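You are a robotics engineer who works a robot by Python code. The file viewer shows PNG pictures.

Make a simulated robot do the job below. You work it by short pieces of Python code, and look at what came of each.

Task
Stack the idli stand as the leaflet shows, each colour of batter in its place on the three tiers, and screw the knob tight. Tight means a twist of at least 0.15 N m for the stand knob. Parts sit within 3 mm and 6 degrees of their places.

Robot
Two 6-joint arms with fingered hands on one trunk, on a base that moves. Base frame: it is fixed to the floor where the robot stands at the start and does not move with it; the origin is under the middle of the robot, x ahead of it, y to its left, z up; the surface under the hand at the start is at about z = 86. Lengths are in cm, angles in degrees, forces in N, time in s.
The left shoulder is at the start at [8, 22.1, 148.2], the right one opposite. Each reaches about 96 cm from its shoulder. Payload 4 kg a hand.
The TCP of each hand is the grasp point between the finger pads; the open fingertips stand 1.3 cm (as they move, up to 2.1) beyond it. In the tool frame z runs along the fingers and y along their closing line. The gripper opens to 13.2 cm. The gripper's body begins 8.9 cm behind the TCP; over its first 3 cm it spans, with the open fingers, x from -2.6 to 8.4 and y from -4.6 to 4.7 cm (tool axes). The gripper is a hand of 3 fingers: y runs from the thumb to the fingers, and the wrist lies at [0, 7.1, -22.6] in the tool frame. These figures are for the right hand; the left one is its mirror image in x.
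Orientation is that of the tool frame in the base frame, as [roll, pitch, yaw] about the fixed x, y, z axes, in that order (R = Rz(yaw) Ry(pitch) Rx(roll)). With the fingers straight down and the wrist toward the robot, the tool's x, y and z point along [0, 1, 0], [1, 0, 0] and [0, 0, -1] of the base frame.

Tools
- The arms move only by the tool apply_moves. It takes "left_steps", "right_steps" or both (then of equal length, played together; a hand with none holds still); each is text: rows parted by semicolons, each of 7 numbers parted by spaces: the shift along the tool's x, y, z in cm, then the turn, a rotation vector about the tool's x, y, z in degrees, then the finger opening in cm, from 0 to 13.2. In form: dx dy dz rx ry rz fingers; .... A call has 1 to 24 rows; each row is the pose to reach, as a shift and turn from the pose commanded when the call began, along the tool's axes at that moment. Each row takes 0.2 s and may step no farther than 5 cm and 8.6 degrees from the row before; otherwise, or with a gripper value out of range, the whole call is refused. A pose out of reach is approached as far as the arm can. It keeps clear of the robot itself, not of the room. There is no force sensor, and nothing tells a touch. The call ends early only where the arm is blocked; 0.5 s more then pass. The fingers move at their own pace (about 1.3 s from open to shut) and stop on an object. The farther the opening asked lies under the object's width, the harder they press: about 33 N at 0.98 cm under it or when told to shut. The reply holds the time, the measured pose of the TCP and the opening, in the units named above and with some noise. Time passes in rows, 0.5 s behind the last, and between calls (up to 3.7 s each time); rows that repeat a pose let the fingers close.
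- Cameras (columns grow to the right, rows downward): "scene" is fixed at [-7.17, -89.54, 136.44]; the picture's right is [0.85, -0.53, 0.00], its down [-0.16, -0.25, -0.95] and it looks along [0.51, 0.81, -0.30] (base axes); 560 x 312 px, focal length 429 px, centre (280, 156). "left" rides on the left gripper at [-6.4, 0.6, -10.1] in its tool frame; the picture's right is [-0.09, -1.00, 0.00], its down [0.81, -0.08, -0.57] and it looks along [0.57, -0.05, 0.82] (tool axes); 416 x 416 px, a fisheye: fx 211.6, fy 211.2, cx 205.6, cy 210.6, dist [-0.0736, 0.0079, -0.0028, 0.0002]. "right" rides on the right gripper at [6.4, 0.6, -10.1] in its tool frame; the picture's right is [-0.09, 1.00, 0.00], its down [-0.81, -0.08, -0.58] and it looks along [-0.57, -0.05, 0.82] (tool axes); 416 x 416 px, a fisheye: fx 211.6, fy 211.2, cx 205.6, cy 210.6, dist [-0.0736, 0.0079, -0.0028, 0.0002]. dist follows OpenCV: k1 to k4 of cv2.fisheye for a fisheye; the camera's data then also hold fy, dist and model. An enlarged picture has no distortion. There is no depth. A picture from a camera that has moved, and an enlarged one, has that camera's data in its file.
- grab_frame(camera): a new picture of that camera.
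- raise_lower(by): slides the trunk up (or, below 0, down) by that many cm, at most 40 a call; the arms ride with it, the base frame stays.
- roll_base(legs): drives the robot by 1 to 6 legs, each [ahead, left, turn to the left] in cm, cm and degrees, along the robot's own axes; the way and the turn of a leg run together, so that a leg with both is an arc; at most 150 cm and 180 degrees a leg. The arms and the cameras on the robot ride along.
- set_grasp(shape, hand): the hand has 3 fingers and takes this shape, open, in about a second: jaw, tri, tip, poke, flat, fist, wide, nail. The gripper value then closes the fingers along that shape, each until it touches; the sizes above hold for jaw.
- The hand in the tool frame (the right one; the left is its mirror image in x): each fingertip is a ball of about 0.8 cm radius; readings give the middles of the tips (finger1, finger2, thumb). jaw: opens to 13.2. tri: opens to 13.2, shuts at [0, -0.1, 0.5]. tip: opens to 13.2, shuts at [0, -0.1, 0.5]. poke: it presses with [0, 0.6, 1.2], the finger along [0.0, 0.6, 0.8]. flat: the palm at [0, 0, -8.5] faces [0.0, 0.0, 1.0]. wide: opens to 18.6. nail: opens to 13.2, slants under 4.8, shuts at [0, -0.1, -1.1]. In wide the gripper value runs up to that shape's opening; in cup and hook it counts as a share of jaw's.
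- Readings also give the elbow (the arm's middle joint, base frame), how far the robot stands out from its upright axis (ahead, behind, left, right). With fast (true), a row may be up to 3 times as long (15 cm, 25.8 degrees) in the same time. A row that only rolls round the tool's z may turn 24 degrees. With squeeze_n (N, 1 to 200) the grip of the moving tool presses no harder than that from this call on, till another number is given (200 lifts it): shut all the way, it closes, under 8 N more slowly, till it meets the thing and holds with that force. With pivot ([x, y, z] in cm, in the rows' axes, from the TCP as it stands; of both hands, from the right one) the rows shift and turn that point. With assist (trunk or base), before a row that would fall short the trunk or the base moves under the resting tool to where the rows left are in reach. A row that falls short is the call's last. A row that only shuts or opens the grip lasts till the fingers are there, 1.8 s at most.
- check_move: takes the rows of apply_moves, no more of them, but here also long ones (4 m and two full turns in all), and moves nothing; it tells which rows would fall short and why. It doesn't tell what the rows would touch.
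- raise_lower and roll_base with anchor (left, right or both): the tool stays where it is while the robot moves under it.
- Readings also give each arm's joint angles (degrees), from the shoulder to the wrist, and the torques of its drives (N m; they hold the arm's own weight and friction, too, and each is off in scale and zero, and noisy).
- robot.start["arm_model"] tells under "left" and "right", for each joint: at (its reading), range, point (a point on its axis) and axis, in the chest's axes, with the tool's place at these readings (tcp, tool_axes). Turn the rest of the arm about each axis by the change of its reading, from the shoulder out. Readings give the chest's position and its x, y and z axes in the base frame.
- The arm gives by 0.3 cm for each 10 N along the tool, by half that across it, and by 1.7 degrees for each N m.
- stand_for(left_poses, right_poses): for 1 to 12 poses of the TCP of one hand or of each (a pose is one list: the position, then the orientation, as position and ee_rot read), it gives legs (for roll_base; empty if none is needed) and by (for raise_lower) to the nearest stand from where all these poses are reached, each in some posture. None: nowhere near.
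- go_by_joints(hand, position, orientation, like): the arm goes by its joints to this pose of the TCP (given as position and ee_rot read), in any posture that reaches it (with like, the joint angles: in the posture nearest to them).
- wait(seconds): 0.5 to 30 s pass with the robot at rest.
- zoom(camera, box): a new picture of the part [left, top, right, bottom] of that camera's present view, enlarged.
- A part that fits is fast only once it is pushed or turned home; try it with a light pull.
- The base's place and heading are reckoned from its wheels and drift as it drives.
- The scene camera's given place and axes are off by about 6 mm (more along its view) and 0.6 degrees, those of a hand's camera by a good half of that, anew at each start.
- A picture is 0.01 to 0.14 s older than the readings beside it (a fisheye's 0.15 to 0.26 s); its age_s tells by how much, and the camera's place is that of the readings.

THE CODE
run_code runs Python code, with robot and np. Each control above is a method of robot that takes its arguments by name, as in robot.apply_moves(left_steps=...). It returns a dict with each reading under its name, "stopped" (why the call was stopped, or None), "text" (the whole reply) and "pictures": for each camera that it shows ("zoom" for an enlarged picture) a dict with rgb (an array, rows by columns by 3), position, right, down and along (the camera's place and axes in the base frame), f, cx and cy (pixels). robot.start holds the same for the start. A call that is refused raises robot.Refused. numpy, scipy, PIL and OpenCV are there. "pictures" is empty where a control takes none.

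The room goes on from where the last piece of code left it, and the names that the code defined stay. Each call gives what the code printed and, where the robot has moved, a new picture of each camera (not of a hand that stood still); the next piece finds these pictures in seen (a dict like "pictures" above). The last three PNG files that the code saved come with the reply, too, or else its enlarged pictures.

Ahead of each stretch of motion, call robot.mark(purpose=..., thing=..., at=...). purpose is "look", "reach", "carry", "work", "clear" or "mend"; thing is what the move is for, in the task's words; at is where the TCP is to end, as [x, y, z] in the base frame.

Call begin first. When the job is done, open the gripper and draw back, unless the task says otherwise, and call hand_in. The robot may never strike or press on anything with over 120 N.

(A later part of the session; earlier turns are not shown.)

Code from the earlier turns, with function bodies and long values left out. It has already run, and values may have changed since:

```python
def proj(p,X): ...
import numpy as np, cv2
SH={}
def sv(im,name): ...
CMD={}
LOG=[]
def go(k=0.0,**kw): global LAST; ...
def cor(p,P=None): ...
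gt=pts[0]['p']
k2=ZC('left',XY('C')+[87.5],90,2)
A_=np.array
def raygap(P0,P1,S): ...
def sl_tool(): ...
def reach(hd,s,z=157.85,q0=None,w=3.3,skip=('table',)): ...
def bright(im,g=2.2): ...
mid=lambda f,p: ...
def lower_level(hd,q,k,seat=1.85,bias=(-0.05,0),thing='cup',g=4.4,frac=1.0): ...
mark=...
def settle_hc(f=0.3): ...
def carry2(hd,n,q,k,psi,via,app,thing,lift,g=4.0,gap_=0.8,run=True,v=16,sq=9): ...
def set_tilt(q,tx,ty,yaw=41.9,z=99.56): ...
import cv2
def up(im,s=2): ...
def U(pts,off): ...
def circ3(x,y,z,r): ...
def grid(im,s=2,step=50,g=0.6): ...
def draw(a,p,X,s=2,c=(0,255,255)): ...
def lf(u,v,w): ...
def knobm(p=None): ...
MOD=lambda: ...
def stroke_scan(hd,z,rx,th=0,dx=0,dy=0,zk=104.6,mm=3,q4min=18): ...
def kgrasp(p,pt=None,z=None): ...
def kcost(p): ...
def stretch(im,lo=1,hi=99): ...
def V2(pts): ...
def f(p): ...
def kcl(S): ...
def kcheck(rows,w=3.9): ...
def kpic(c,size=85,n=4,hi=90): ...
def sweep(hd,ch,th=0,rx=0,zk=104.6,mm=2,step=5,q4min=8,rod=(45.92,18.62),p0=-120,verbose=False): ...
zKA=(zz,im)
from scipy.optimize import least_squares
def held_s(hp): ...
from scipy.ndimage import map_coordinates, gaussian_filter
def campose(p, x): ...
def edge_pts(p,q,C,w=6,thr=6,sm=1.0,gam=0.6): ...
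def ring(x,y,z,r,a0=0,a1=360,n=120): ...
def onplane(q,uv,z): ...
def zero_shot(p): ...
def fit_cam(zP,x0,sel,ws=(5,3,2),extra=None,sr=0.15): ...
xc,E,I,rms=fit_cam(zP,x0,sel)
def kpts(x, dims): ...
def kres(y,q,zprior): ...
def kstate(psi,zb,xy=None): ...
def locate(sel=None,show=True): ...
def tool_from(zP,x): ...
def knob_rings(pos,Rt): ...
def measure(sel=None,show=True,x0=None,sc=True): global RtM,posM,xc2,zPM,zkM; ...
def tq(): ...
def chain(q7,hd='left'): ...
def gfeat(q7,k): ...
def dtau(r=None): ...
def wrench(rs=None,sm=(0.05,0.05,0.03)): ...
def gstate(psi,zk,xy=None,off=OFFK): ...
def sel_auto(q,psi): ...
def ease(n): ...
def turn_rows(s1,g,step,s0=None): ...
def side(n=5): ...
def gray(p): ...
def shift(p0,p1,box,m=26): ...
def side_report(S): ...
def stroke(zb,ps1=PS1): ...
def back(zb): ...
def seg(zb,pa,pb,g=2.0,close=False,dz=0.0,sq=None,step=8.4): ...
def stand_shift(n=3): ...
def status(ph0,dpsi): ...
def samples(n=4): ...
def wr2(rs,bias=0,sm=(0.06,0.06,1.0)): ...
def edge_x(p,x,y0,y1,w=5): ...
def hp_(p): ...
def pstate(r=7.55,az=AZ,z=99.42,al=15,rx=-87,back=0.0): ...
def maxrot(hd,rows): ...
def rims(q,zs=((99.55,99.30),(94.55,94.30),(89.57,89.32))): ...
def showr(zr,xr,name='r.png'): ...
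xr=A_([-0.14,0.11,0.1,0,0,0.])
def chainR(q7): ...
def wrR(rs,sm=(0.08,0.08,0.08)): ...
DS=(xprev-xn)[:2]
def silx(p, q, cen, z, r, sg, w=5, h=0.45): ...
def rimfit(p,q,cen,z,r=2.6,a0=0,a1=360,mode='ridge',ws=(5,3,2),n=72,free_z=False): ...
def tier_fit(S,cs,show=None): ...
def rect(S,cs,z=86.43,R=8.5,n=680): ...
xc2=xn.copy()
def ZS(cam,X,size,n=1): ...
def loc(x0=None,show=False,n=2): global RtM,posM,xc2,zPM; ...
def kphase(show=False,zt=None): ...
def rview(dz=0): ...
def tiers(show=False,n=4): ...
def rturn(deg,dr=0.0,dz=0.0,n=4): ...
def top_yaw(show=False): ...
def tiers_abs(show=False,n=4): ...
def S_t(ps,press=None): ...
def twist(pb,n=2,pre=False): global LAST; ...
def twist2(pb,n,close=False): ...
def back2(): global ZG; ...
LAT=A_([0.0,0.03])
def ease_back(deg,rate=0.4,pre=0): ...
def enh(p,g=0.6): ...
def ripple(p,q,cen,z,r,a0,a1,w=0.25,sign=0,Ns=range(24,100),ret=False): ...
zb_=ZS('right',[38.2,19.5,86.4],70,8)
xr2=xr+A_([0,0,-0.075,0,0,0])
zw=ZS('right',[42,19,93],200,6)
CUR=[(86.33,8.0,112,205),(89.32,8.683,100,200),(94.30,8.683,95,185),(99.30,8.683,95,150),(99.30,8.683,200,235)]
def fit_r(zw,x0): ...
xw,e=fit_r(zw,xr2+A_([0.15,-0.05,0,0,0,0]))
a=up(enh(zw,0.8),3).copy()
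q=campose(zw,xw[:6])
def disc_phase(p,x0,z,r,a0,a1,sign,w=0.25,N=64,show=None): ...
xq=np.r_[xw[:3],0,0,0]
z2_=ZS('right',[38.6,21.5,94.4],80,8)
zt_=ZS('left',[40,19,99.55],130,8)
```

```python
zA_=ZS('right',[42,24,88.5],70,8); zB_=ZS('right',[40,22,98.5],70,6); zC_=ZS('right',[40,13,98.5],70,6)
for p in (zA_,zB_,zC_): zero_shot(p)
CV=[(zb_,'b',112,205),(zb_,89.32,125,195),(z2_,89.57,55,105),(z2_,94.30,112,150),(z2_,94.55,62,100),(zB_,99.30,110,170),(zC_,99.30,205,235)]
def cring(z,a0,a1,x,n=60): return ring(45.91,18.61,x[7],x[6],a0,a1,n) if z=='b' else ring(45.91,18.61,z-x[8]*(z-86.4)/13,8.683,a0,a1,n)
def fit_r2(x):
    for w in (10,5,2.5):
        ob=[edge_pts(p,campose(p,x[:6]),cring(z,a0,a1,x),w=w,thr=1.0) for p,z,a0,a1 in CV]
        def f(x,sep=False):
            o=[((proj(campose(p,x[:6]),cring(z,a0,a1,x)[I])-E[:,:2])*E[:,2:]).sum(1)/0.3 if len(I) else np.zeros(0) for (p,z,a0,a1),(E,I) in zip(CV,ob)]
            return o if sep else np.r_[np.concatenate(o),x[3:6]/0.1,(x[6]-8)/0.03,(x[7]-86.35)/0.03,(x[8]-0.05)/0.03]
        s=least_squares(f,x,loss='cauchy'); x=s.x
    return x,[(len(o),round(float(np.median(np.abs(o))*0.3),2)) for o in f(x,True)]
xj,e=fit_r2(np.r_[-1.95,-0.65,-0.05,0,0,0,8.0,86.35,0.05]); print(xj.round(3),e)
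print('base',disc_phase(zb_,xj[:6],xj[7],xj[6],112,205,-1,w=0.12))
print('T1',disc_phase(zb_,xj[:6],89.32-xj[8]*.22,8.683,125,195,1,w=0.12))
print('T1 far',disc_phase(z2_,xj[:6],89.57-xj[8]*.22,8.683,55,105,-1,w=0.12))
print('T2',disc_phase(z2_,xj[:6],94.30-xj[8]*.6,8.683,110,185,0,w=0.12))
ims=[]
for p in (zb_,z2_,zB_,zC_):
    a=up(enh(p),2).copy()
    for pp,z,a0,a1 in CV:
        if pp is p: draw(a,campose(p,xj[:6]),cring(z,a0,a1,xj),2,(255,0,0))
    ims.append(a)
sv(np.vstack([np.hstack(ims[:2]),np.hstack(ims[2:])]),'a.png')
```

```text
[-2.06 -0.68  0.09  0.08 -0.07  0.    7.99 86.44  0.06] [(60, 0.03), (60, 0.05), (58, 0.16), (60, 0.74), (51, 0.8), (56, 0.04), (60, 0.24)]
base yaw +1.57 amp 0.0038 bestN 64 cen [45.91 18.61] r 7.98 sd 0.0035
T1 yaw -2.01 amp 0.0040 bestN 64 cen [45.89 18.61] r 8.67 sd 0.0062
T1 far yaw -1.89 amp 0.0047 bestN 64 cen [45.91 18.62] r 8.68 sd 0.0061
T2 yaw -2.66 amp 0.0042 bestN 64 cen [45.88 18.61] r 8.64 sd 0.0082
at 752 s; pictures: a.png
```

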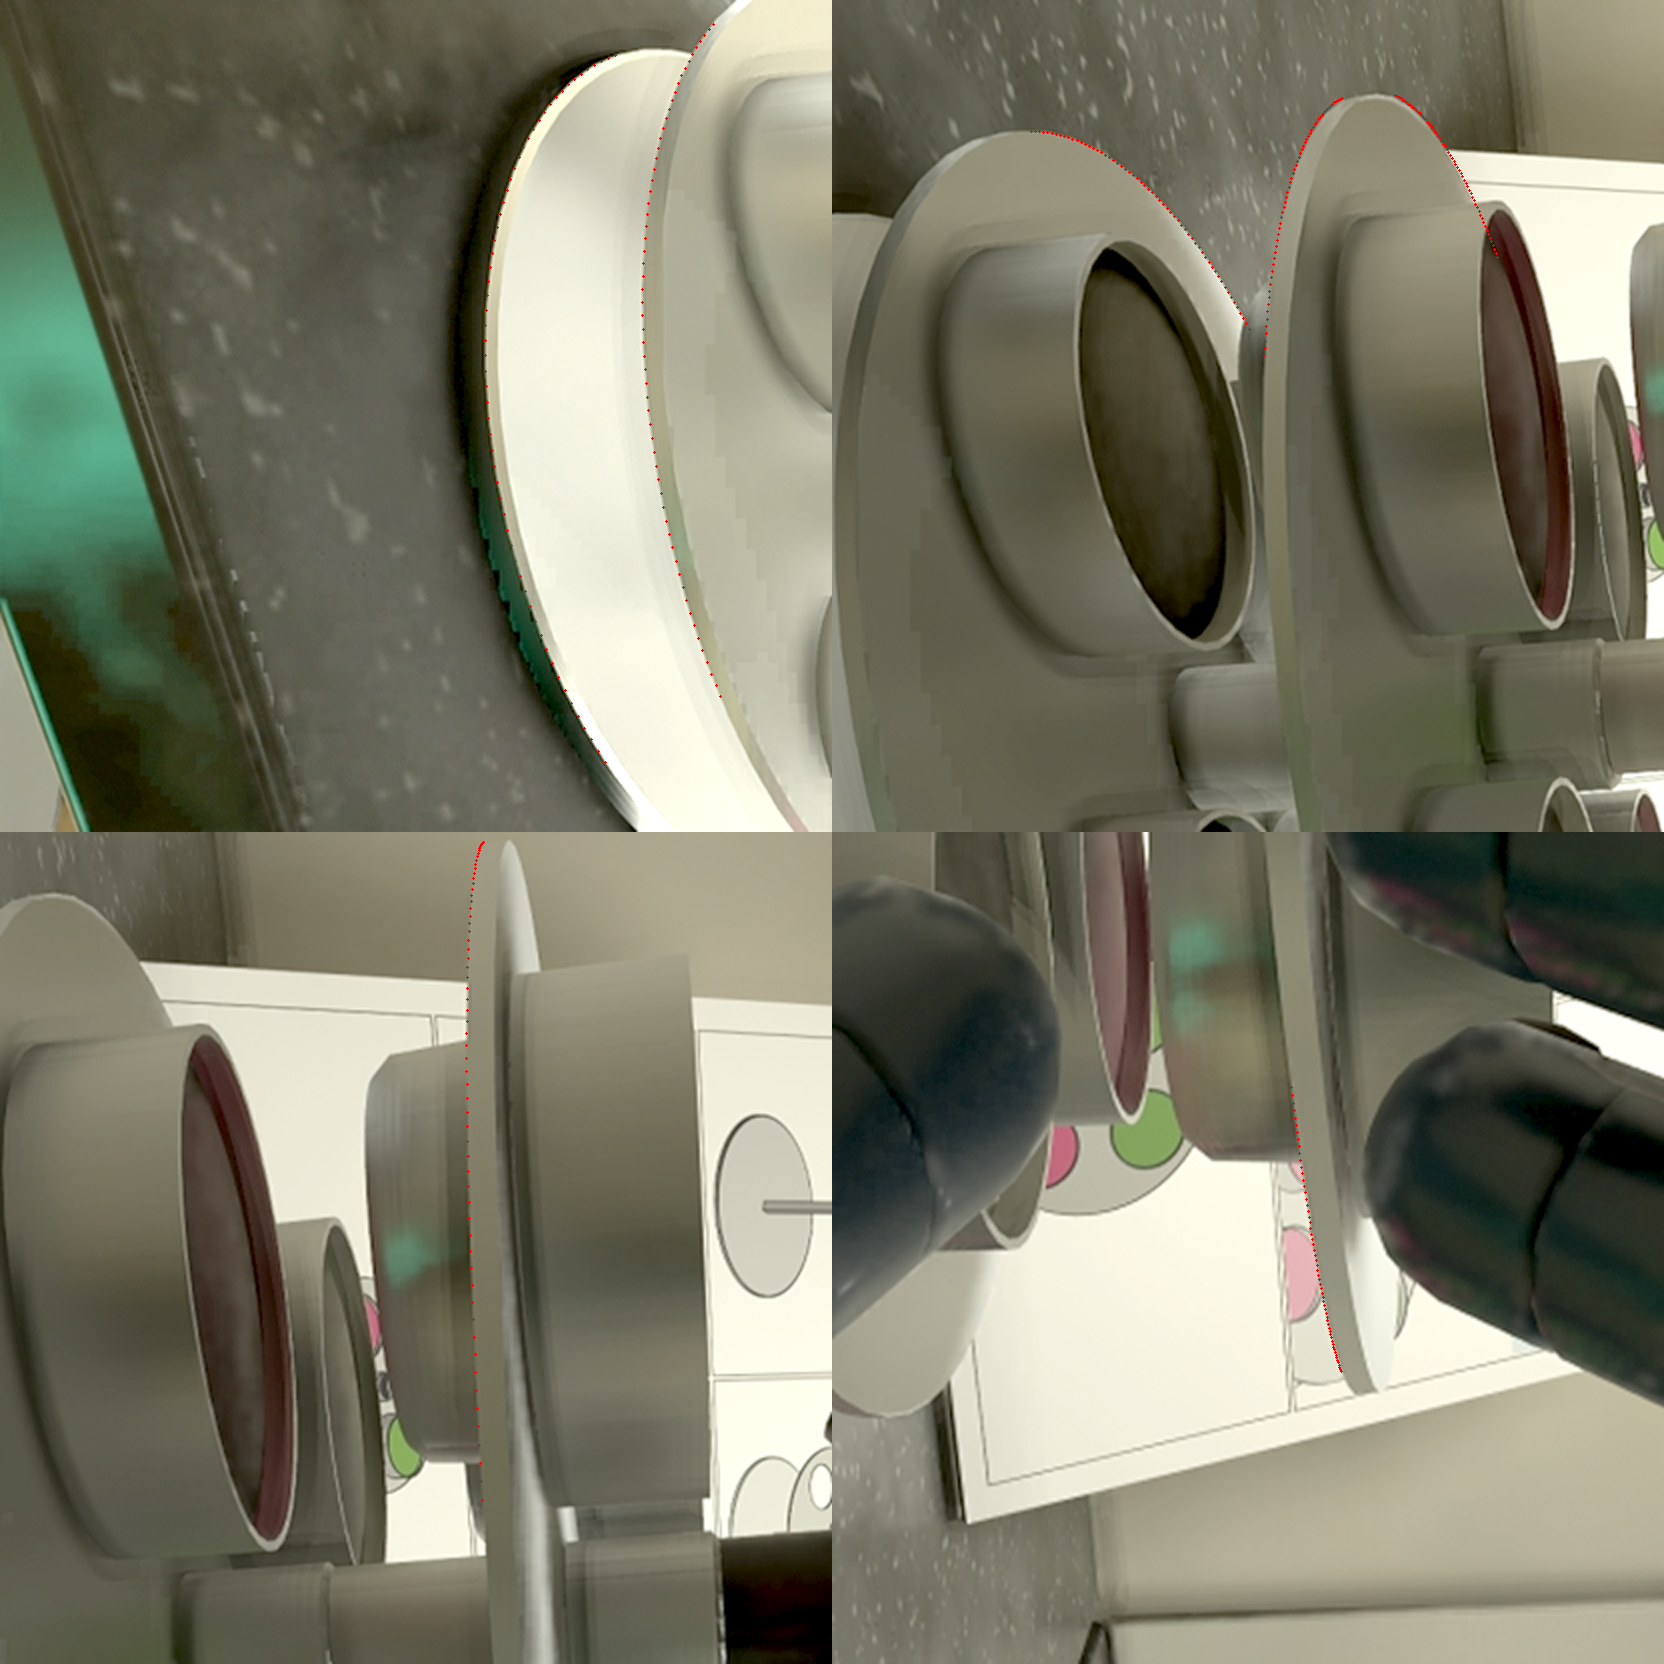

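```python
print(type(SH),len(SH), [ (r['t'],list(r['pictures'].keys())) for r in LOG if r['t']>678 and r['t']<692])
pics=[]
for k,v in list(globals().items()):
    if isinstance(v,dict) and 'rgb' in v and 'position' in v and v.get('cam') in ('left','right'):
        try:
            q=cor(v); uv=proj(q,ring(45.91,18.61,86.43,7.95,n=72)); ins=((uv>5)&(uv<411)).all(1); d=np.linalg.norm(q['position']-[45.9,18.6,86.4])
            fw=((ring(45.91,18.61,86.43,7.95,n=72)-q['position'])@q['along'])>0
            if (ins&fw).sum()>15 and v['f']/d>8: pics.append((round(v['f']/d,1),k,v['shot'],v['cam'],int(ins.sum()),v.get('model')))
        except Exception as e: pass
print(sorted(pics,reverse=True)[:50])
```

```text
<class 'dict'> 250 [(678.5, []), (683.8, []), (685.8, []), (689.4, [])]
[(np.float64(43.4), 'zst', 's190', 'left', 16, None), (np.float64(35.8), 'zkM', 's194', 'left', 21, None), (np.float64(33.9), 'zk2', 's191', 'left', 20, None), (np.float64(29.6), 'zk', 's190', 'left', 18, None), (np.float64(28.1), 'z2_', 's249', 'right', 21, None), (np.float64(25.3), 'zA_', 's249', 'right', 31, None), (np.float64(23.6), 'zb_', 's249', 'right', 29, None), (np.float64(23.6), 'z1', 's249', 'right', 29, None), (np.float64(20.6), 'z2', 's249', 'right', 26, None), (np.float64(19.1), 'zA', 's190', 'left', 57, None), (np.float64(15.3), 'hb', 's29', 'left', 61, None), (np.float64(13.6), 'K11', 's47', 'left', 72, 'fisheye'), (np.float64(11.9), 'pRz', 's77', 'right', 72, None), (np.float64(11.5), 'zt_', 's248', 'left', 51, None), (np.float64(11.3), 'K10', 's45', 'left', 72, 'fisheye'), (np.float64(10.3), 'K9', 's43', 'left', 72, 'fisheye'), (np.float64(9.9), 'L4', 's8', 'left', 41, 'fisheye'), (np.float64(9.8), 'pl', 's179', 'left', 52, None), (np.float64(9.7), 'zz', 's190', 'left', 72, None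), (np.float64(9.6), 'kr2', 's33', 'right', 72, None), (np.float64(9.5), 'K2', 's34', 'left', 37, 'fisheye'), (np.float64(9.3), 'pLz', 's70', 'left', 38, None), (np.float64(9.2), 'zl', 's228', 'left', 72, None), (np.float64(9.2), 'K3', 's35', 'left', 42, 'fisheye'), (np.float64(9.0), 'lrod', 's4', 'left', 36, None), (np.float64(8.8), 'L3', 's6', 'left', 56, 'fisheye'), (np.float64(8.8), 'L2', 's4', 'left', 57, 'fisheye'), (np.float64(8.8), 'H4', 's31', 'left', 72, 'fisheye'), (np.float64(8.6), 'zP', 's196', 'left', 72, None), (np.float64(8.5), 'zw', 's249', 'right', 72, None), (np.float64(8.4), 'zPM', 's248', 'left', 72, None), (np.float64(8.3), 'lbase', 's6', 'left', 57, None), (np.float64(8.3), 'H3', 's30', 'left', 72, 'fisheye'), (np.float64(8.1), 'K8', 's41', 'left', 72, 'fisheye'), (np.float64(8.1), 'K7', 's41', 'left', 72, 'fisheye')]
at 752 s; pictures: none, as the robot has not moved
```

```python
ims=[]
for k in ('lbase','pRz','kr2','hb','K11','K10','K9','L4'):
    p=globals()[k]; q=cor(p); a=up(enh(p,0.8),1).copy(); Cc=ring(45.91,18.61,86.44,7.97,0,355,72); draw(a,q,Cc,1,(255,0,0))
    for i in range(0,72,9):
        u=proj(q,Cc[i]); cv2.putText(a,str(i*5),(int(u[0]),int(u[1])),0,0.4,(255,255,0),1)
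    cv2.putText(a,k,(5,20),0,0.6,(0,255,0),2); ims.append(a)
sv(np.vstack([np.hstack(ims[:4]),np.hstack(ims[4:])]),'a.png')
```

```text
at 752 s; pictures: a.png
```

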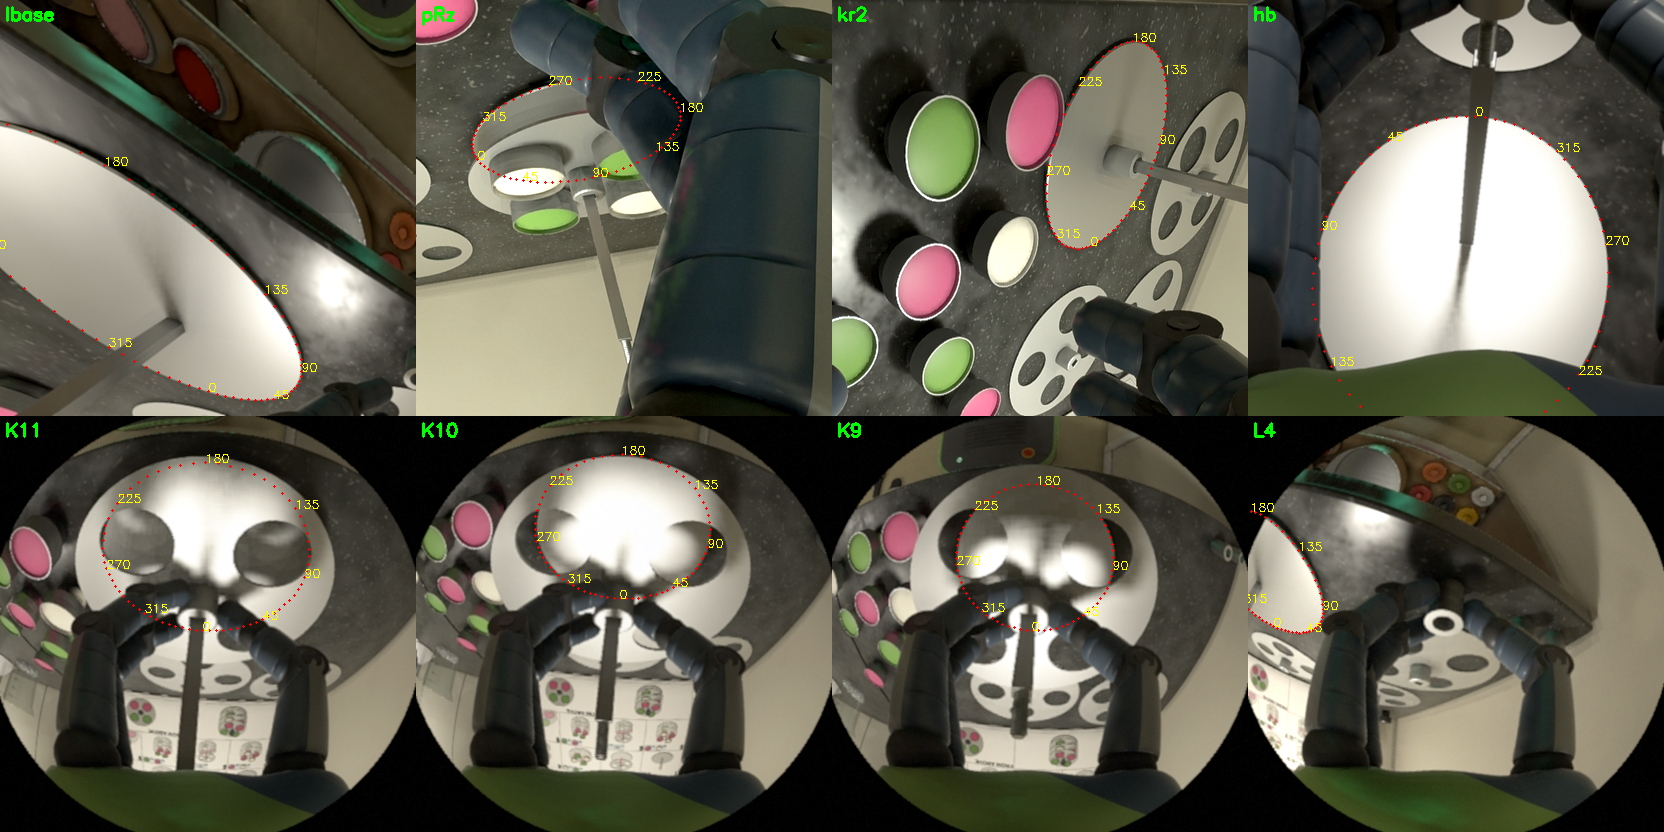

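```python
z6=np.zeros(6)
for k,arcs in (('hb',((-125,-5),(-90,-5),(8,85))),('lbase',((60,200),(110,200),(-30,90))),('kr2',((280,400),(110,225)))):
    for a0,a1 in arcs:
        print(k,a0,a1,disc_phase(globals()[k],z6,86.46,7.93,a0,a1,-1,w=0.35))
```

```text
hb -125 -5 yaw -0.15 amp 0.0037 bestN 64 cen [45.95 18.57] r 7.89 sd 0.0044
hb -90 -5 yaw -0.14 amp 0.0040 bestN 65 cen [45.93 18.58] r 7.91 sd 0.0048
hb 8 85 yaw +0.05 amp 0.0032 bestN 64 cen [45.92 18.55] r 7.94 sd 0.0046
lbase 60 200 yaw -0.08 amp 0.0035 bestN 64 cen [45.92 18.63] r 7.90 sd 0.0061
lbase 110 200 yaw +0.02 amp 0.0039 bestN 65 cen [45.96 18.61] r 7.93 sd 0.0056
lbase -30 90 yaw -0.66 amp 0.0028 bestN 47 cen [45.95 18.58] r 7.93 sd 0.0092
kr2 280 400 yaw +0.11 amp 0.0036 bestN 64 cen [45.75 18.63] r 8.08 sd 0.0093
kr2 110 225 yaw -0.84 amp 0.0036 bestN 63 cen [45.98 18.56] r 8.07 sd 0.0095
at 752 s; pictures: none, as the robot has not moved
```

```python
import re as _re
def discs(n=6):
    global xj
    pb=ZS('right',[38.2,19.5,86.4],70,n); p2=ZS('right',[38.6,21.5,94.4],80,n); pB=ZS('right',[40,22,98.5],70,3); pC=ZS('right',[40,13,98.5],70,3)
    for p in (pb,p2,pB,pC): zero_shot(p)
    CV[:]=[(pb,'b',112,205),(pb,89.32,125,195),(p2,89.57,55,105),(p2,94.30,112,150),(p2,94.55,62,100),(pB,99.30,110,170),(pC,99.30,205,235)]
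    xj,e=fit_r2(xj)
    pt=ZS('left',[45.91,18.61,99.6],200,n); zero_shot(pt); a0=(CMD['left'][3]+185)%360
    o={'base':disc_phase(pb,xj[:6],xj[7],xj[6],112,205,-1,w=0.12),'T1':disc_phase(pb,xj[:6],89.32-xj[8]*.22,8.683,125,195,1,w=0.12),'T1far':disc_phase(p2,xj[:6],89.57-xj[8]*.22,8.683,55,105,-1,w=0.12),
       'T2':disc_phase(p2,xj[:6],94.30-xj[8]*.6,8.683,110,185,0,w=0.12),'T3':disc_phase(pt,xc2,99.55,8.683,a0,a0+125,-1,w=0.2)}
    print(xj.round(2),[x[1] for x in e]); 
    for k,v in o.items(): print('  ',k,v)
LAT=LAT+A_([0.14,-0.07])
ph=ease_back(5.6,0.4); discs()
```

```text
t 755.4 left at [ 48.79  18.97 104.31 -98.2    0.3   -0.1 ] off [ 2.73  0.25  0.26 -1.6   0.3  -0.1 ] grip 2.83 tips [[-1.2, 2.12, 0.38], [1.16, 1.83, 0.51], [0.06, -2.15, 0.28]] q [-9.0, 37.5, 0.0, 52.8, -40.0, -91.4, -88.3] tq [-0.85, 17.51, 0.61, 6.0, 0.4, -0.4, 0.18] chest [-19.91, 0.81, 157.98] stopped None
   twist (array([ 1.08,  2.01,  4.35,  0.01, -0.01, -0.31]), 'sdMz 0.055', array([-0.76, -2.61, -1.91,  0.82, -0.38,  0.15]))
T1 +1.30 (side -0.11) | T2 +0.51 (side -0.10) | T3 -0.72 (side -0.08)
fit [-1.91 -0.48  0.05 -0.02  0.05  0.  ] 0.1 74 true [ 46.19  18.71 104.28 -97.35   0.2   -0.14] true-CMD [ 0.14 -0.02  0.23 -0.75  0.2  -0.14]
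(18.64, 0.027, array([45.9 , 18.59]), 1.409, 0.006)
[-2.13 -0.53  0.09  0.01 -0.08 -0.    7.98 86.43  0.04] [0.02, 0.21, 0.2, 0.53, 0.22, 0.03, 0.03]
   base yaw +1.70 amp 0.0038 bestN 64 cen [45.92 18.6 ] r 8.00 sd 0.0034
   T1 yaw -0.43 amp 0.0029 bestN 62 cen [45.9  18.62] r 8.67 sd 0.0060
   T1far yaw -0.47 amp 0.0037 bestN 63 cen [45.91 18.61] r 8.69 sd 0.0067
   T2 yaw +0.50 amp 0.0025 bestN 38 cen [45.91 18.61] r 8.66 sd 0.0085
   T3 yaw -0.04 amp 0.0036 bestN 64 cen [45.91 18.61] r 8.68 sd 0.0040
at 755 s; pictures: scene, left, b.png
```

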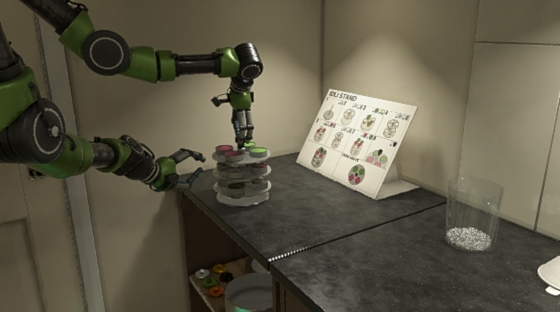

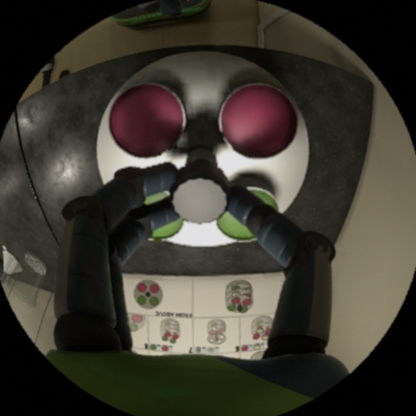

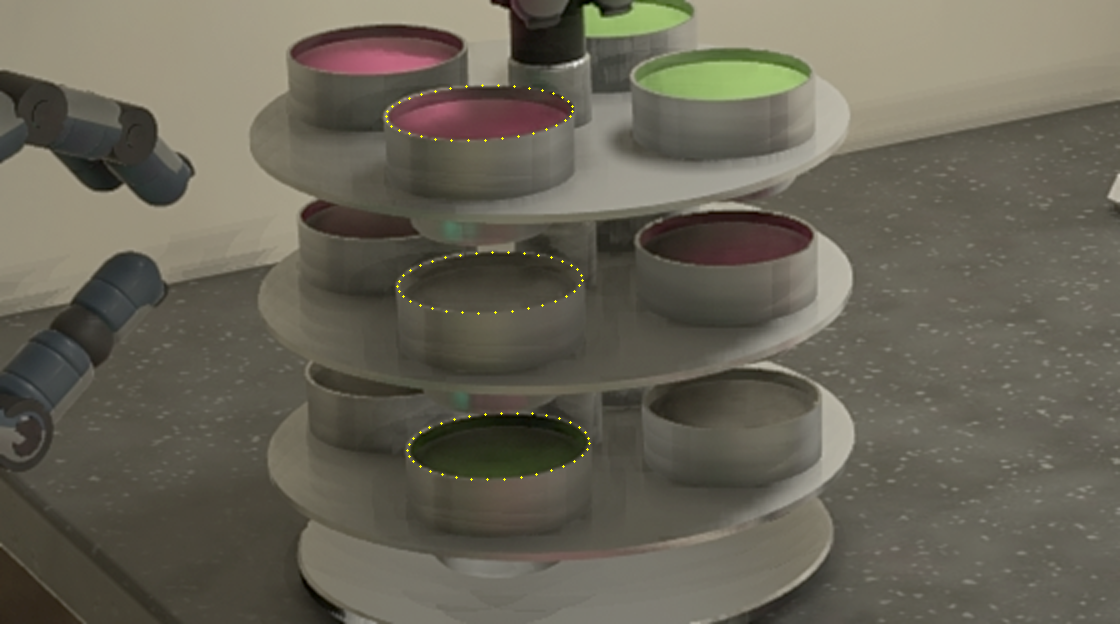

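```python
L_=[(k,v) for k,v in list(globals().items()) if isinstance(v,dict) and 'rgb' in v and v.get('model') is None and v.get('cam') in ('left','right') and v['f']>500]
L_.sort(key=lambda kv:int(kv[1]['shot'][1:])); print([(k,v['shot'],int(v['f'])) for k,v in L_])
ims=[]
for k,v in L_:
    if int(v['shot'][1:])>189: continue
    a=cv2.resize(enh(v,0.8),(208,208)); cv2.putText(a,k,(3,14),0,0.5,(0,255,0),1); ims.append(a)
while len(ims)%8: ims.append(np.zeros((208,208,3),np.uint8))
sv(np.vstack([np.hstack(ims[i:i+8]) for i in range(0,len(ims),8)]),'a.png')
```

```text
[('lk', 's0', 1085), ('lb', 's2', 587), ('ls3', 's6', 1093), ('lC', 's6', 633), ('lt1', 's6', 1010), ('lt2', 's6', 722), ('lt3', 's6', 1551), ('lC2', 's8', 598), ('pz_', 's13', 1551), ('F1', 's14', 906), ('F2', 's15', 807), ('F5', 's17', 1363), ('F3', 's24', 819), ('gt', 's29', 749), ('k4', 's32', 549), ('kr3', 's33', 634), ('k2', 's34', 927), ('pRz', 's77', 596), ('zf', 's81', 760), ('pr', 's182', 749), ('prc', 's182', 749), ('kc', 's184', 1063), ('kz', 's185', 807), ('pc', 's186', 746), ('zk', 's190', 1058), ('zst', 's190', 1551), ('zA', 's190', 681), ('zk2', 's191', 1056), ('zkM', 's194', 1054), ('zr2', 's224', 743), ('zr', 's235', 742), ('z1', 's249', 658), ('z2', 's249', 574), ('pp', 's249', 1222), ('zb_', 's249', 658), ('z2_', 's249', 783), ('zA_', 's249', 707), ('zB_', 's249', 964), ('zC_', 's249', 1222)]
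at 755 s; pictures: a.png
```

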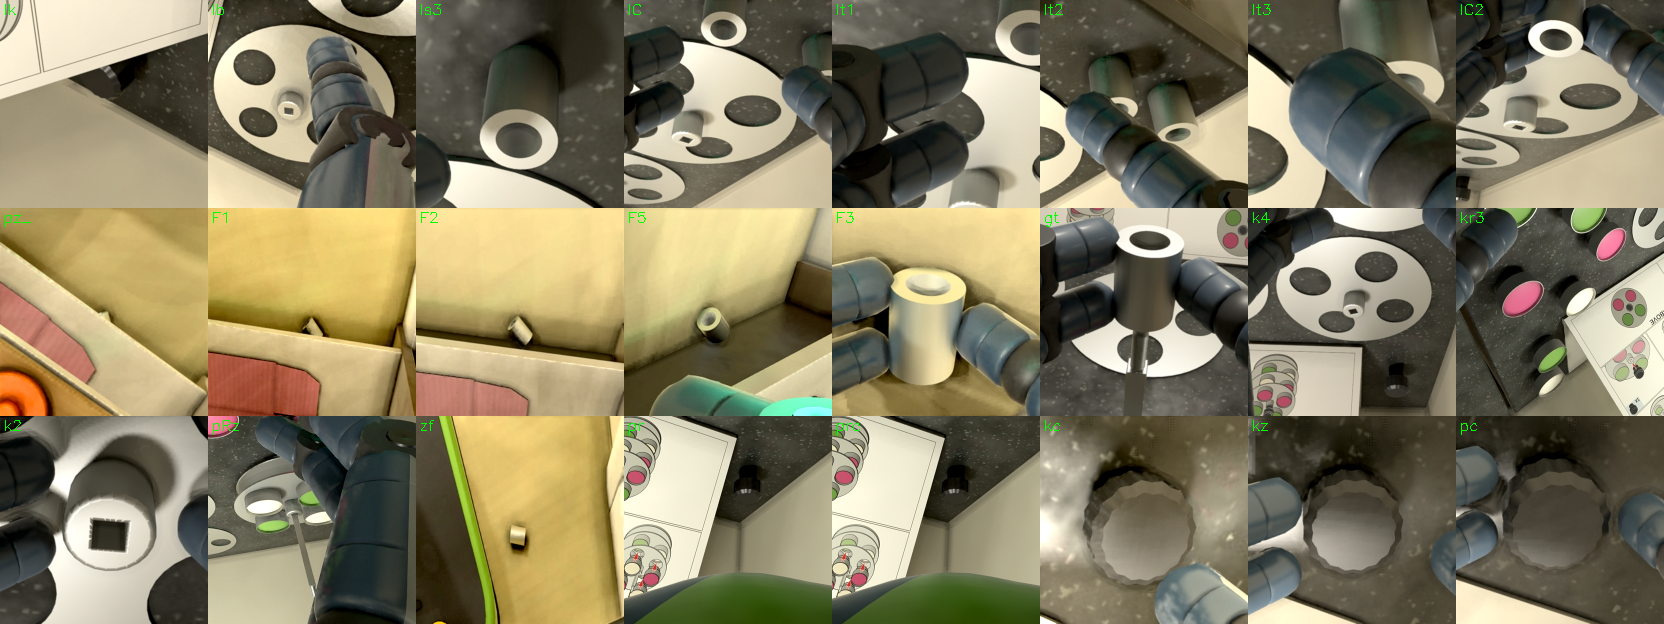

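```python
a=up(enh(k2,0.7)[130:330,110:330],5); b=up(enh(gt,0.7)[240:416,140:260],5)
sv(a,'a.png'); sv(b,'b.png'); q=cor(gt); print(q['position'],q['f'], cor(k2)['position'])
# rod width in 'gt' at several heights
G=gaussian_filter(gray(gt),0.6)
for z in (100.9,100.6,100.3,100.0):
    v=A_([45.91,18.61])-q['position'][:2]; v/=np.linalg.norm(v); n_=A_([v[1],-v[0]]); ss=np.arange(-0.9,0.9,0.005)
    uv=proj(q,np.c_[45.91+ss*n_[0],18.61+ss*n_[1],z+0*ss]); V=map_coordinates(G,[uv[:,1],uv[:,0]],order=3,mode='nearest'); d=np.abs(np.gradient(V))
    print(z,uv[180].round(0),ss[:150][d[:150].argmax()].round(3),ss[210:][d[210:].argmax()].round(3),'view az',np.degrees(np.arctan2(v[1],v[0])).round(1))
```

```text
[ 35.88  18.99 112.03] 749.1 [44.93 37.76 97.89]
100.9 [196. 323.] -0.295 0.2 view az -2.1
100.6 [195. 333.] -0.46 0.355 view az -2.1
100.3 [194. 343.] -0.47 0.57 view az -2.1
100.0 [193. 353.] -0.455 0.335 view az -2.1
at 755 s; pictures: a.png, b.png
```

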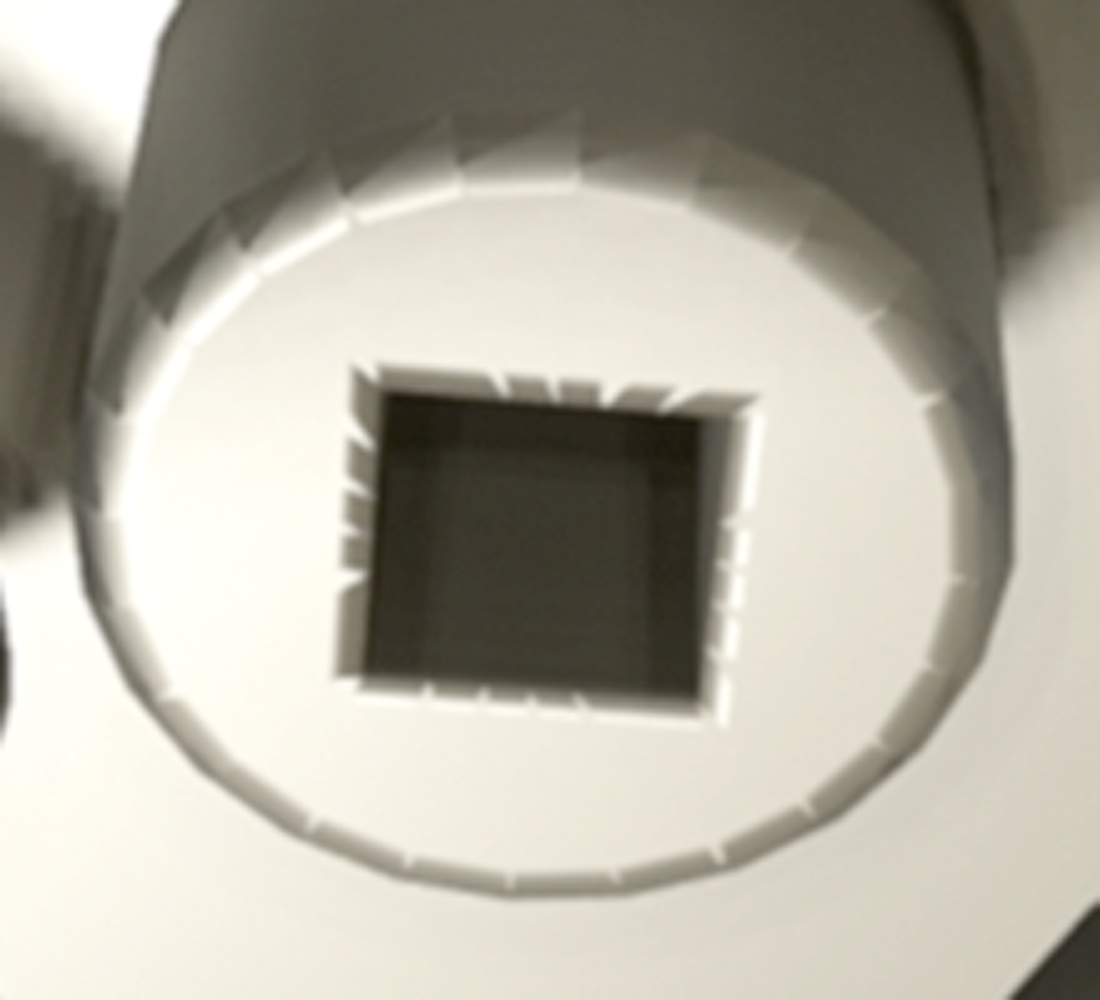

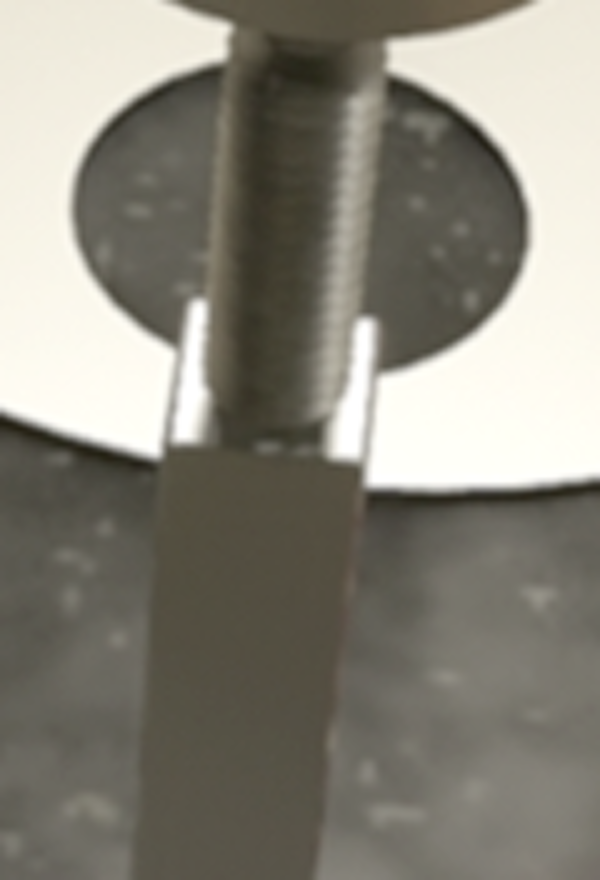

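```python
LAT=LAT+A_([0.03,0.04])
ph=ease_back(4.8,0.4); discs()
```

```text
t 758.2 left at [ 48.79  19.01 104.31 -92.9    0.    -0.1 ] off [ 2.72  0.25  0.26 -1.1   0.   -0.1 ] grip 2.8 tips [[-1.2, 2.12, 0.38], [1.16, 1.83, 0.51], [0.06, -2.15, 0.28]] q [-8.9, 39.3, 0.0, 49.7, -39.7, -93.8, -83.6] tq [0.24, 18.76, 0.54, 6.11, -0.03, -0.08, 0.33] chest [-19.93, 0.76, 157.98] stopped None
   twist (array([-0.72,  0.29,  4.54,  0.01, -0.01, -0.32]), 'sdMz 0.054', array([ 0.33, -1.69, -1.71,  0.38, -0.01,  0.3 ]))
T1 +1.44 (side -0.11) | T2 +1.59 (side -0.09) | T3 +0.10 (side -0.07)
fit [-1.93 -0.55  0.02 -0.02  0.09  0.  ] 0.1 75 true [ 46.19  18.75 104.27 -92.23   0.02  -0.22] true-CMD [ 0.12 -0.02  0.22 -0.43  0.02 -0.22]
(1.21, 0.028, array([45.9, 18.6]), 1.408, 0.006)
[-2.18 -0.52  0.11  0.   -0.07  0.    7.99 86.43  0.05] [0.01, 0.01, 0.01, 0.25, 0.25, 0.01, 0.0]
   base yaw +1.77 amp 0.0037 bestN 64 cen [45.93 18.6 ] r 8.01 sd 0.0034
   T1 yaw -0.13 amp 0.0028 bestN 63 cen [45.91 18.6 ] r 8.68 sd 0.0059
   T1far yaw -0.18 amp 0.0038 bestN 64 cen [45.88 18.61] r 8.68 sd 0.0069
   T2 yaw +2.03 amp 0.0029 bestN 39 cen [45.89 18.61] r 8.67 sd 0.0090
   T3 yaw +1.22 amp 0.0042 bestN 64 cen [45.91 18.61] r 8.68 sd 0.0046
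at 758 s; pictures: scene, left, b.png
```

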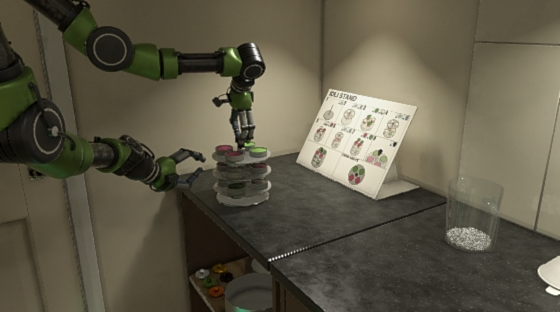

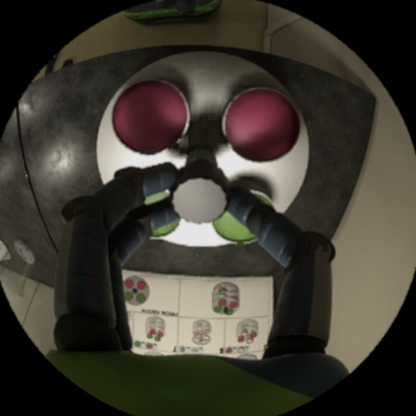

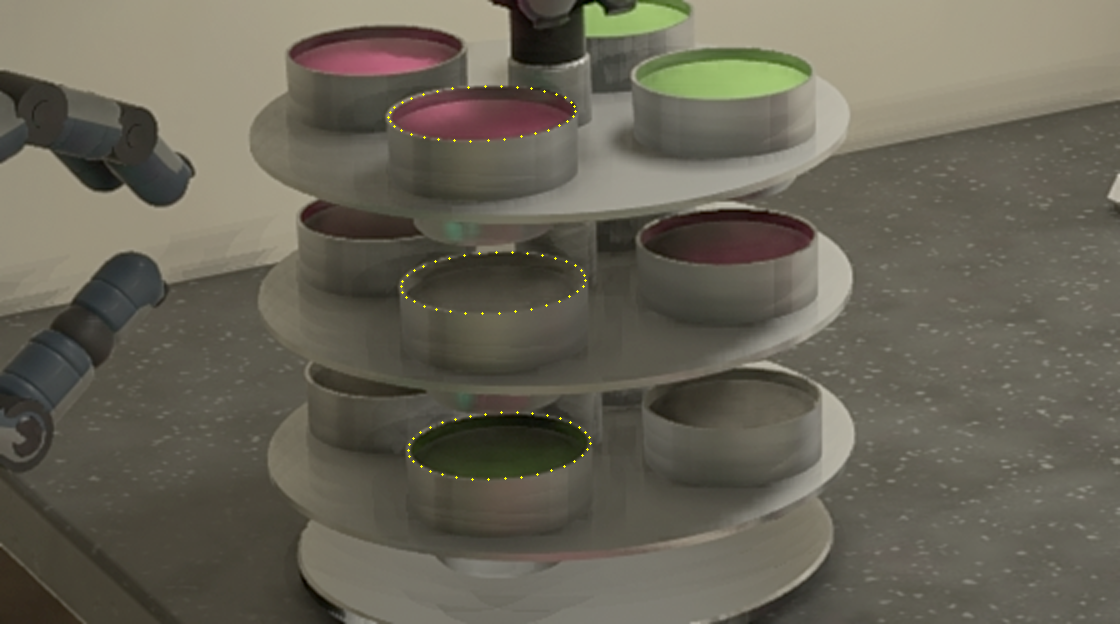

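```python
ph=ease_back(5.6,0.4); discs(8)
```

```text
t 761.3 left at [ 48.66  18.85 104.37 -87.2    0.1    0.  ] off [ 2.6   0.09  0.32 -1.    0.1   0.  ] grip 2.77 tips [[-1.2, 2.12, 0.38], [1.16, 1.83, 0.51], [0.06, -2.15, 0.28]] q [-8.8, 40.8, 0.0, 47.0, -39.1, -96.3, -78.6] tq [-0.26, 17.75, 0.62, 5.44, 0.23, -0.5, 0.11] chest [-19.86, 0.78, 157.98] stopped None
   twist (array([ 1.33,  0.96,  4.84,  0.01, -0.01, -0.29]), 'sdMz 0.055', array([-0.17, -2.95, -2.29,  0.63, -0.39,  0.08]))
T1 +1.46 (side -0.11) | T2 +1.70 (side -0.09) | T3 +1.07 (side -0.08)
fit [-2.06 -0.37 -0.03 -0.06  0.16 -0.  ] 0.1 76 true [ 46.17  18.77 104.27 -86.57   0.01  -0.13] true-CMD [ 0.11  0.01  0.22 -0.37  0.01 -0.13]
(6.63, 0.028, array([45.9, 18.6]), 1.411, 0.006)
[-2.18 -0.53  0.11  0.   -0.03  0.    7.99 86.43  0.06] [0.0, 0.01, 0.01, 0.26, 0.24, 0.02, 0.01]
   base yaw +1.77 amp 0.0043 bestN 64 cen [45.92 18.6 ] r 8.00 sd 0.0037
   T1 yaw -0.16 amp 0.0039 bestN 64 cen [45.9 18.6] r 8.68 sd 0.0062
   T1far yaw -0.13 amp 0.0033 bestN 65 cen [45.88 18.62] r 8.68 sd 0.0066
   T2 yaw +1.98 amp 0.0034 bestN 81 cen [45.91 18.61] r 8.68 sd 0.0094
   T3 yaw +1.44 amp 0.0042 bestN 64 cen [45.91 18.61] r 8.68 sd 0.0050
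at 761 s; pictures: scene, left, b.png
```

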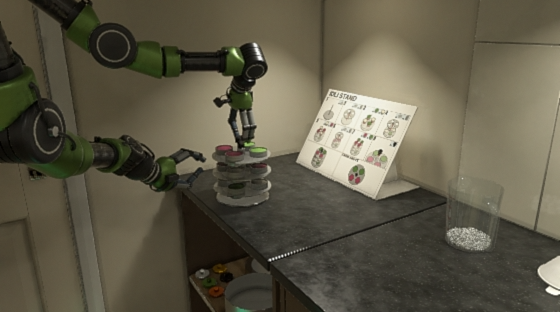

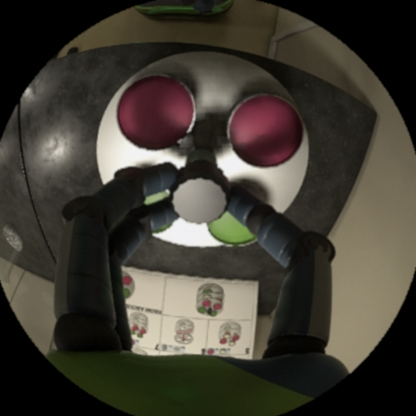

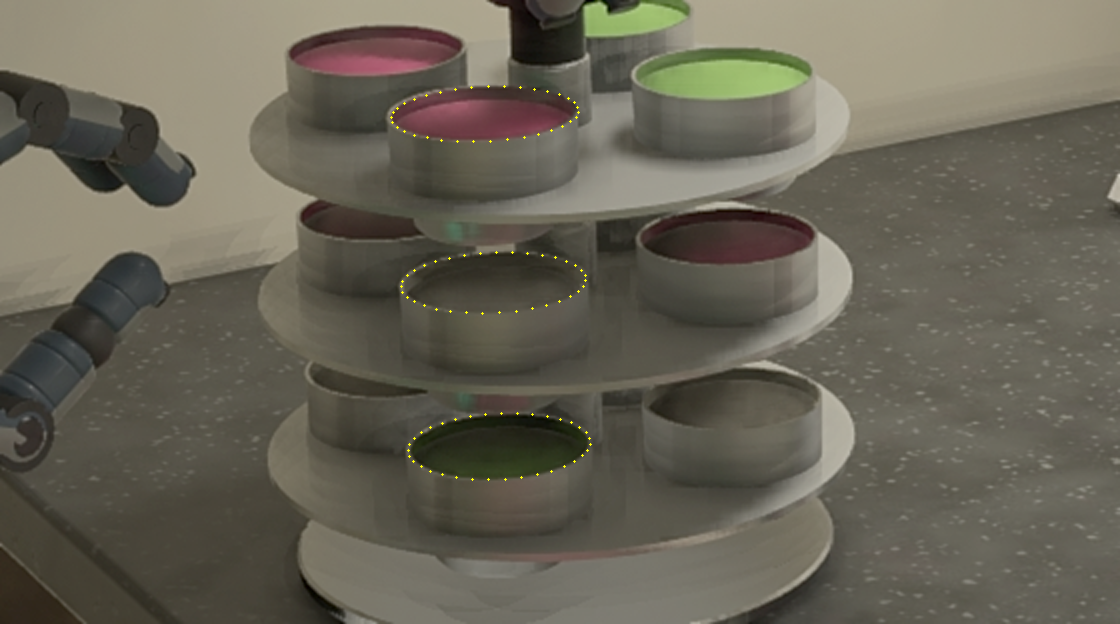

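```python
def tighten(deg,rate,pre=0):
    pa=CMD['left'][3]; ps=([pa-pre] if pre else [])+list(pa-pre-rate*np.arange(1,int(round(deg/rate))+1))
    rows=np.array([np.r_[S_t(p_),1.8] for p_ in ps]); mark('work','stand knob',rows[-1][:6]+np.r_[DS,0,0,0,0])
    r=go(left=rows); print('   twist',wr2([r])); print(tiers_abs(True)); st,rms=loc(); k=kphase(); print(k); return k[0]
ph=tighten(14,1.4,pre=5); discs()
```

```text
t 763.8 left at [  48.75   18.87  104.24 -105.3    -0.1    -0.  ] off [ 2.64  0.11  0.19 -0.1  -0.1  -0.  ] grip 2.81 tips [[-1.22, 2.21, 0.44], [1.17, 1.73, 0.48], [0.06, -2.15, 0.28]] q [-9.0, 35.7, 0.0, 56.0, -39.9, -88.0, -94.8] tq [0.68, 15.61, 0.43, 5.91, -0.3, -0.41, -0.54] chest [-19.79, 0.69, 158.1] stopped None
   twist (array([ 2.71, -1.42,  4.33,  0.02, -0.  ,  0.37]), 'sdMz 0.055', array([ 0.77, -4.17, -2.11,  0.12, -0.44, -0.57]))
T1 +0.44 (side -0.11) | T2 -1.25 (side -0.10) | T3 -3.56 (side -0.06)
fit [-1.93 -0.49  0.02 -0.07 -0.1   0.  ] 0.12 76 true [  46.2    18.66  104.27 -104.6     0.21   -0.05] true-CMD [ 0.09 -0.1   0.23  0.6   0.21 -0.05]
(16.21, 0.028, array([45.88, 18.58]), 1.409, 0.006)
[-2.13 -0.5   0.07  0.02 -0.09 -0.    8.   86.44  0.07] [0.01, 0.21, 0.24, 0.49, 0.26, 0.01, 0.25]
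   base yaw +1.61 amp 0.0039 bestN 64 cen [45.9  18.62] r 7.98 sd 0.0036
   T1 yaw -1.13 amp 0.0028 bestN 65 cen [45.88 18.61] r 8.66 sd 0.0058
   T1far yaw -1.14 amp 0.0047 bestN 64 cen [45.91 18.62] r 8.68 sd 0.0064
   T2 yaw -0.98 amp 0.0041 bestN 63 cen [45.9  18.63] r 8.65 sd 0.0087
   T3 yaw +1.58 amp 0.0046 bestN 64 cen [45.92 18.61] r 8.69 sd 0.0042
at 764 s; pictures: scene, left, b.png
```

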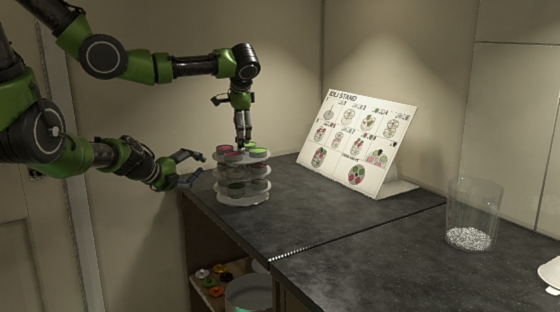

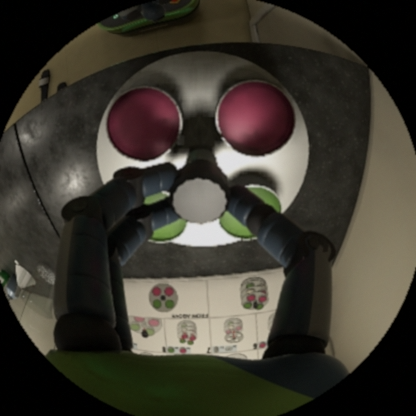

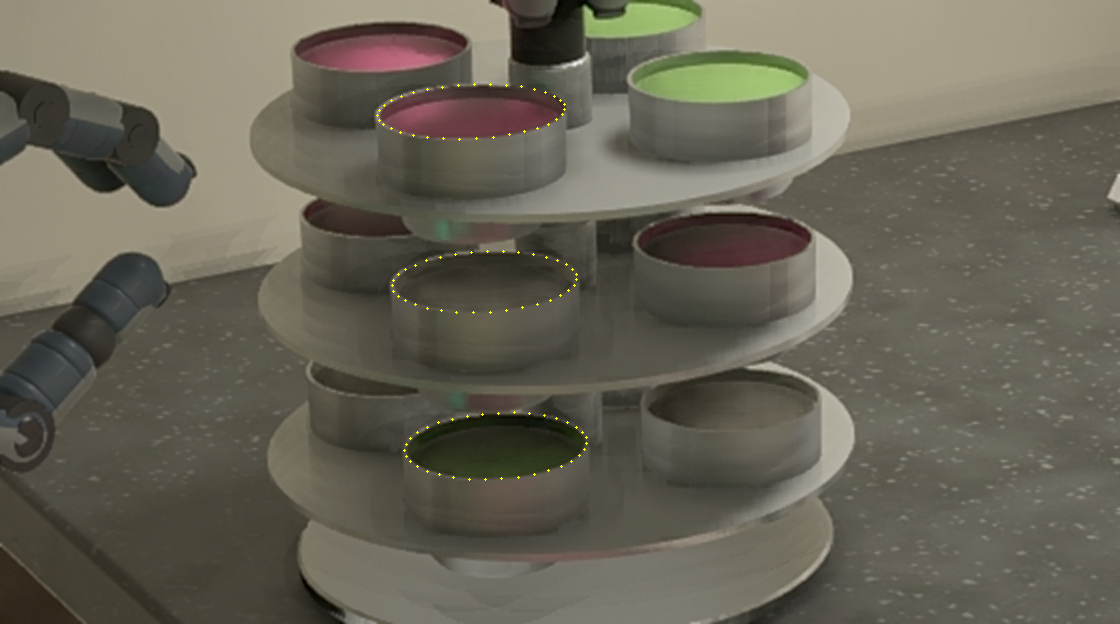

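```python
print(tiers_abs())
pa=CMD['left'][3]; LAT=LAT+A_([0.03,-0.02])
rows=np.array([np.r_[S_t(pa-6),1.8],np.r_[S_t(pa-12),1.8]]); mark('work','stand knob',rows[-1][:6]+np.r_[DS,0,0,0,0])
rF=go(left=rows)
s1=CMD['left'].copy(); s1[2]+=0.25; s1[3]+=1.0
mark('clear','stand knob',s1+np.r_[DS,0,0,0,0])
r=go(left=np.array([np.r_[s1,5.4]]))
print('final twist',wr2([rF])); print('released',wr2([r]))
print(tiers_abs(True)); st,rms=loc(); print(kphase(True)); discs()
```

```text
T1 +0.45 (side -0.11) | T2 -1.25 (side -0.10) | T3 -3.60 (side -0.06)
t 764.7 left at [  48.75   18.69  104.31 -117.      0.2     0.  ] off [ 2.58 -0.04  0.27  0.2   0.2   0.  ] grip 2.82 tips [[-1.22, 2.21, 0.44], [1.17, 1.73, 0.48], [0.06, -2.15, 0.28]] q [-8.8, 32.9, 0.0, 60.8, -38.4, -81.9, -105.3] tq [0.3, 16.1, 0.62, 6.86, -0.33, 0.13, -0.53] chest [-19.9, 0.76, 158.03] stopped None
t 766.2 left at [  48.81   18.74  104.28 -117.      0.2    -0.1 ] off [ 2.64  0.01 -0.01 -0.8   0.2  -0.1 ] grip 5.45 tips [[-1.19, 3.5, 0.5], [1.2, 3.51, 0.52], [0.02, -3.55, 0.35]] q [-8.6, 32.8, 0.0, 61.1, -38.3, -82.0, -105.5] tq [0.19, 19.5, 0.36, 7.98, -0.37, 0.17, -0.01] chest [-19.85, 0.8, 158.02] stopped None
final twist (array([ 1.01, -1.17,  3.68,  0.01,  0.  ,  0.56]), 'sdMz 0.055', array([ 0.39, -3.13, -1.34,  0.08,  0.01, -0.56]))
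released (array([-0.13, -0.07,  0.27,  0.01, -0.01,  0.06]), 'sdMz 0.055', array([ 0.28,  0.29, -0.22,  0.04,  0.05, -0.04]))
T1 -0.43 (side -0.11) | T2 -3.04 (side -0.09) | T3 -5.02 (side -0.07)
fit [-2.02 -0.57  0.02 -0.02  0.    0.  ] 0.1 72 true [  46.17   18.7   104.32 -116.39    0.15   -0.2 ] true-CMD [-0.   -0.03  0.04 -0.19  0.15 -0.2 ]
(8.12, 0.027, array([45.88, 18.59]), 1.413, 0.007)
[-2.13 -0.51  0.04  0.05 -0.11  0.    8.   86.44  0.07] [0.01, 0.01, 0.25, 0.49, 0.25, 0.01, 0.25]
   base yaw +1.67 amp 0.0042 bestN 64 cen [45.9  18.61] r 7.99 sd 0.0035
   T1 yaw -2.17 amp 0.0033 bestN 64 cen [45.89 18.6 ] r 8.68 sd 0.0061
   T1far yaw -1.98 amp 0.0050 bestN 64 cen [45.9  18.62] r 8.68 sd 0.0064
   T2 yaw +2.71 amp 0.0045 bestN 65 cen [45.9  18.64] r 8.65 sd 0.0091
   T3 yaw +0.84 amp 0.0041 bestN 64 cen [45.91 18.6 ] r 8.68 sd 0.0038
at 766 s; pictures: scene, left, b.png, k.png
```

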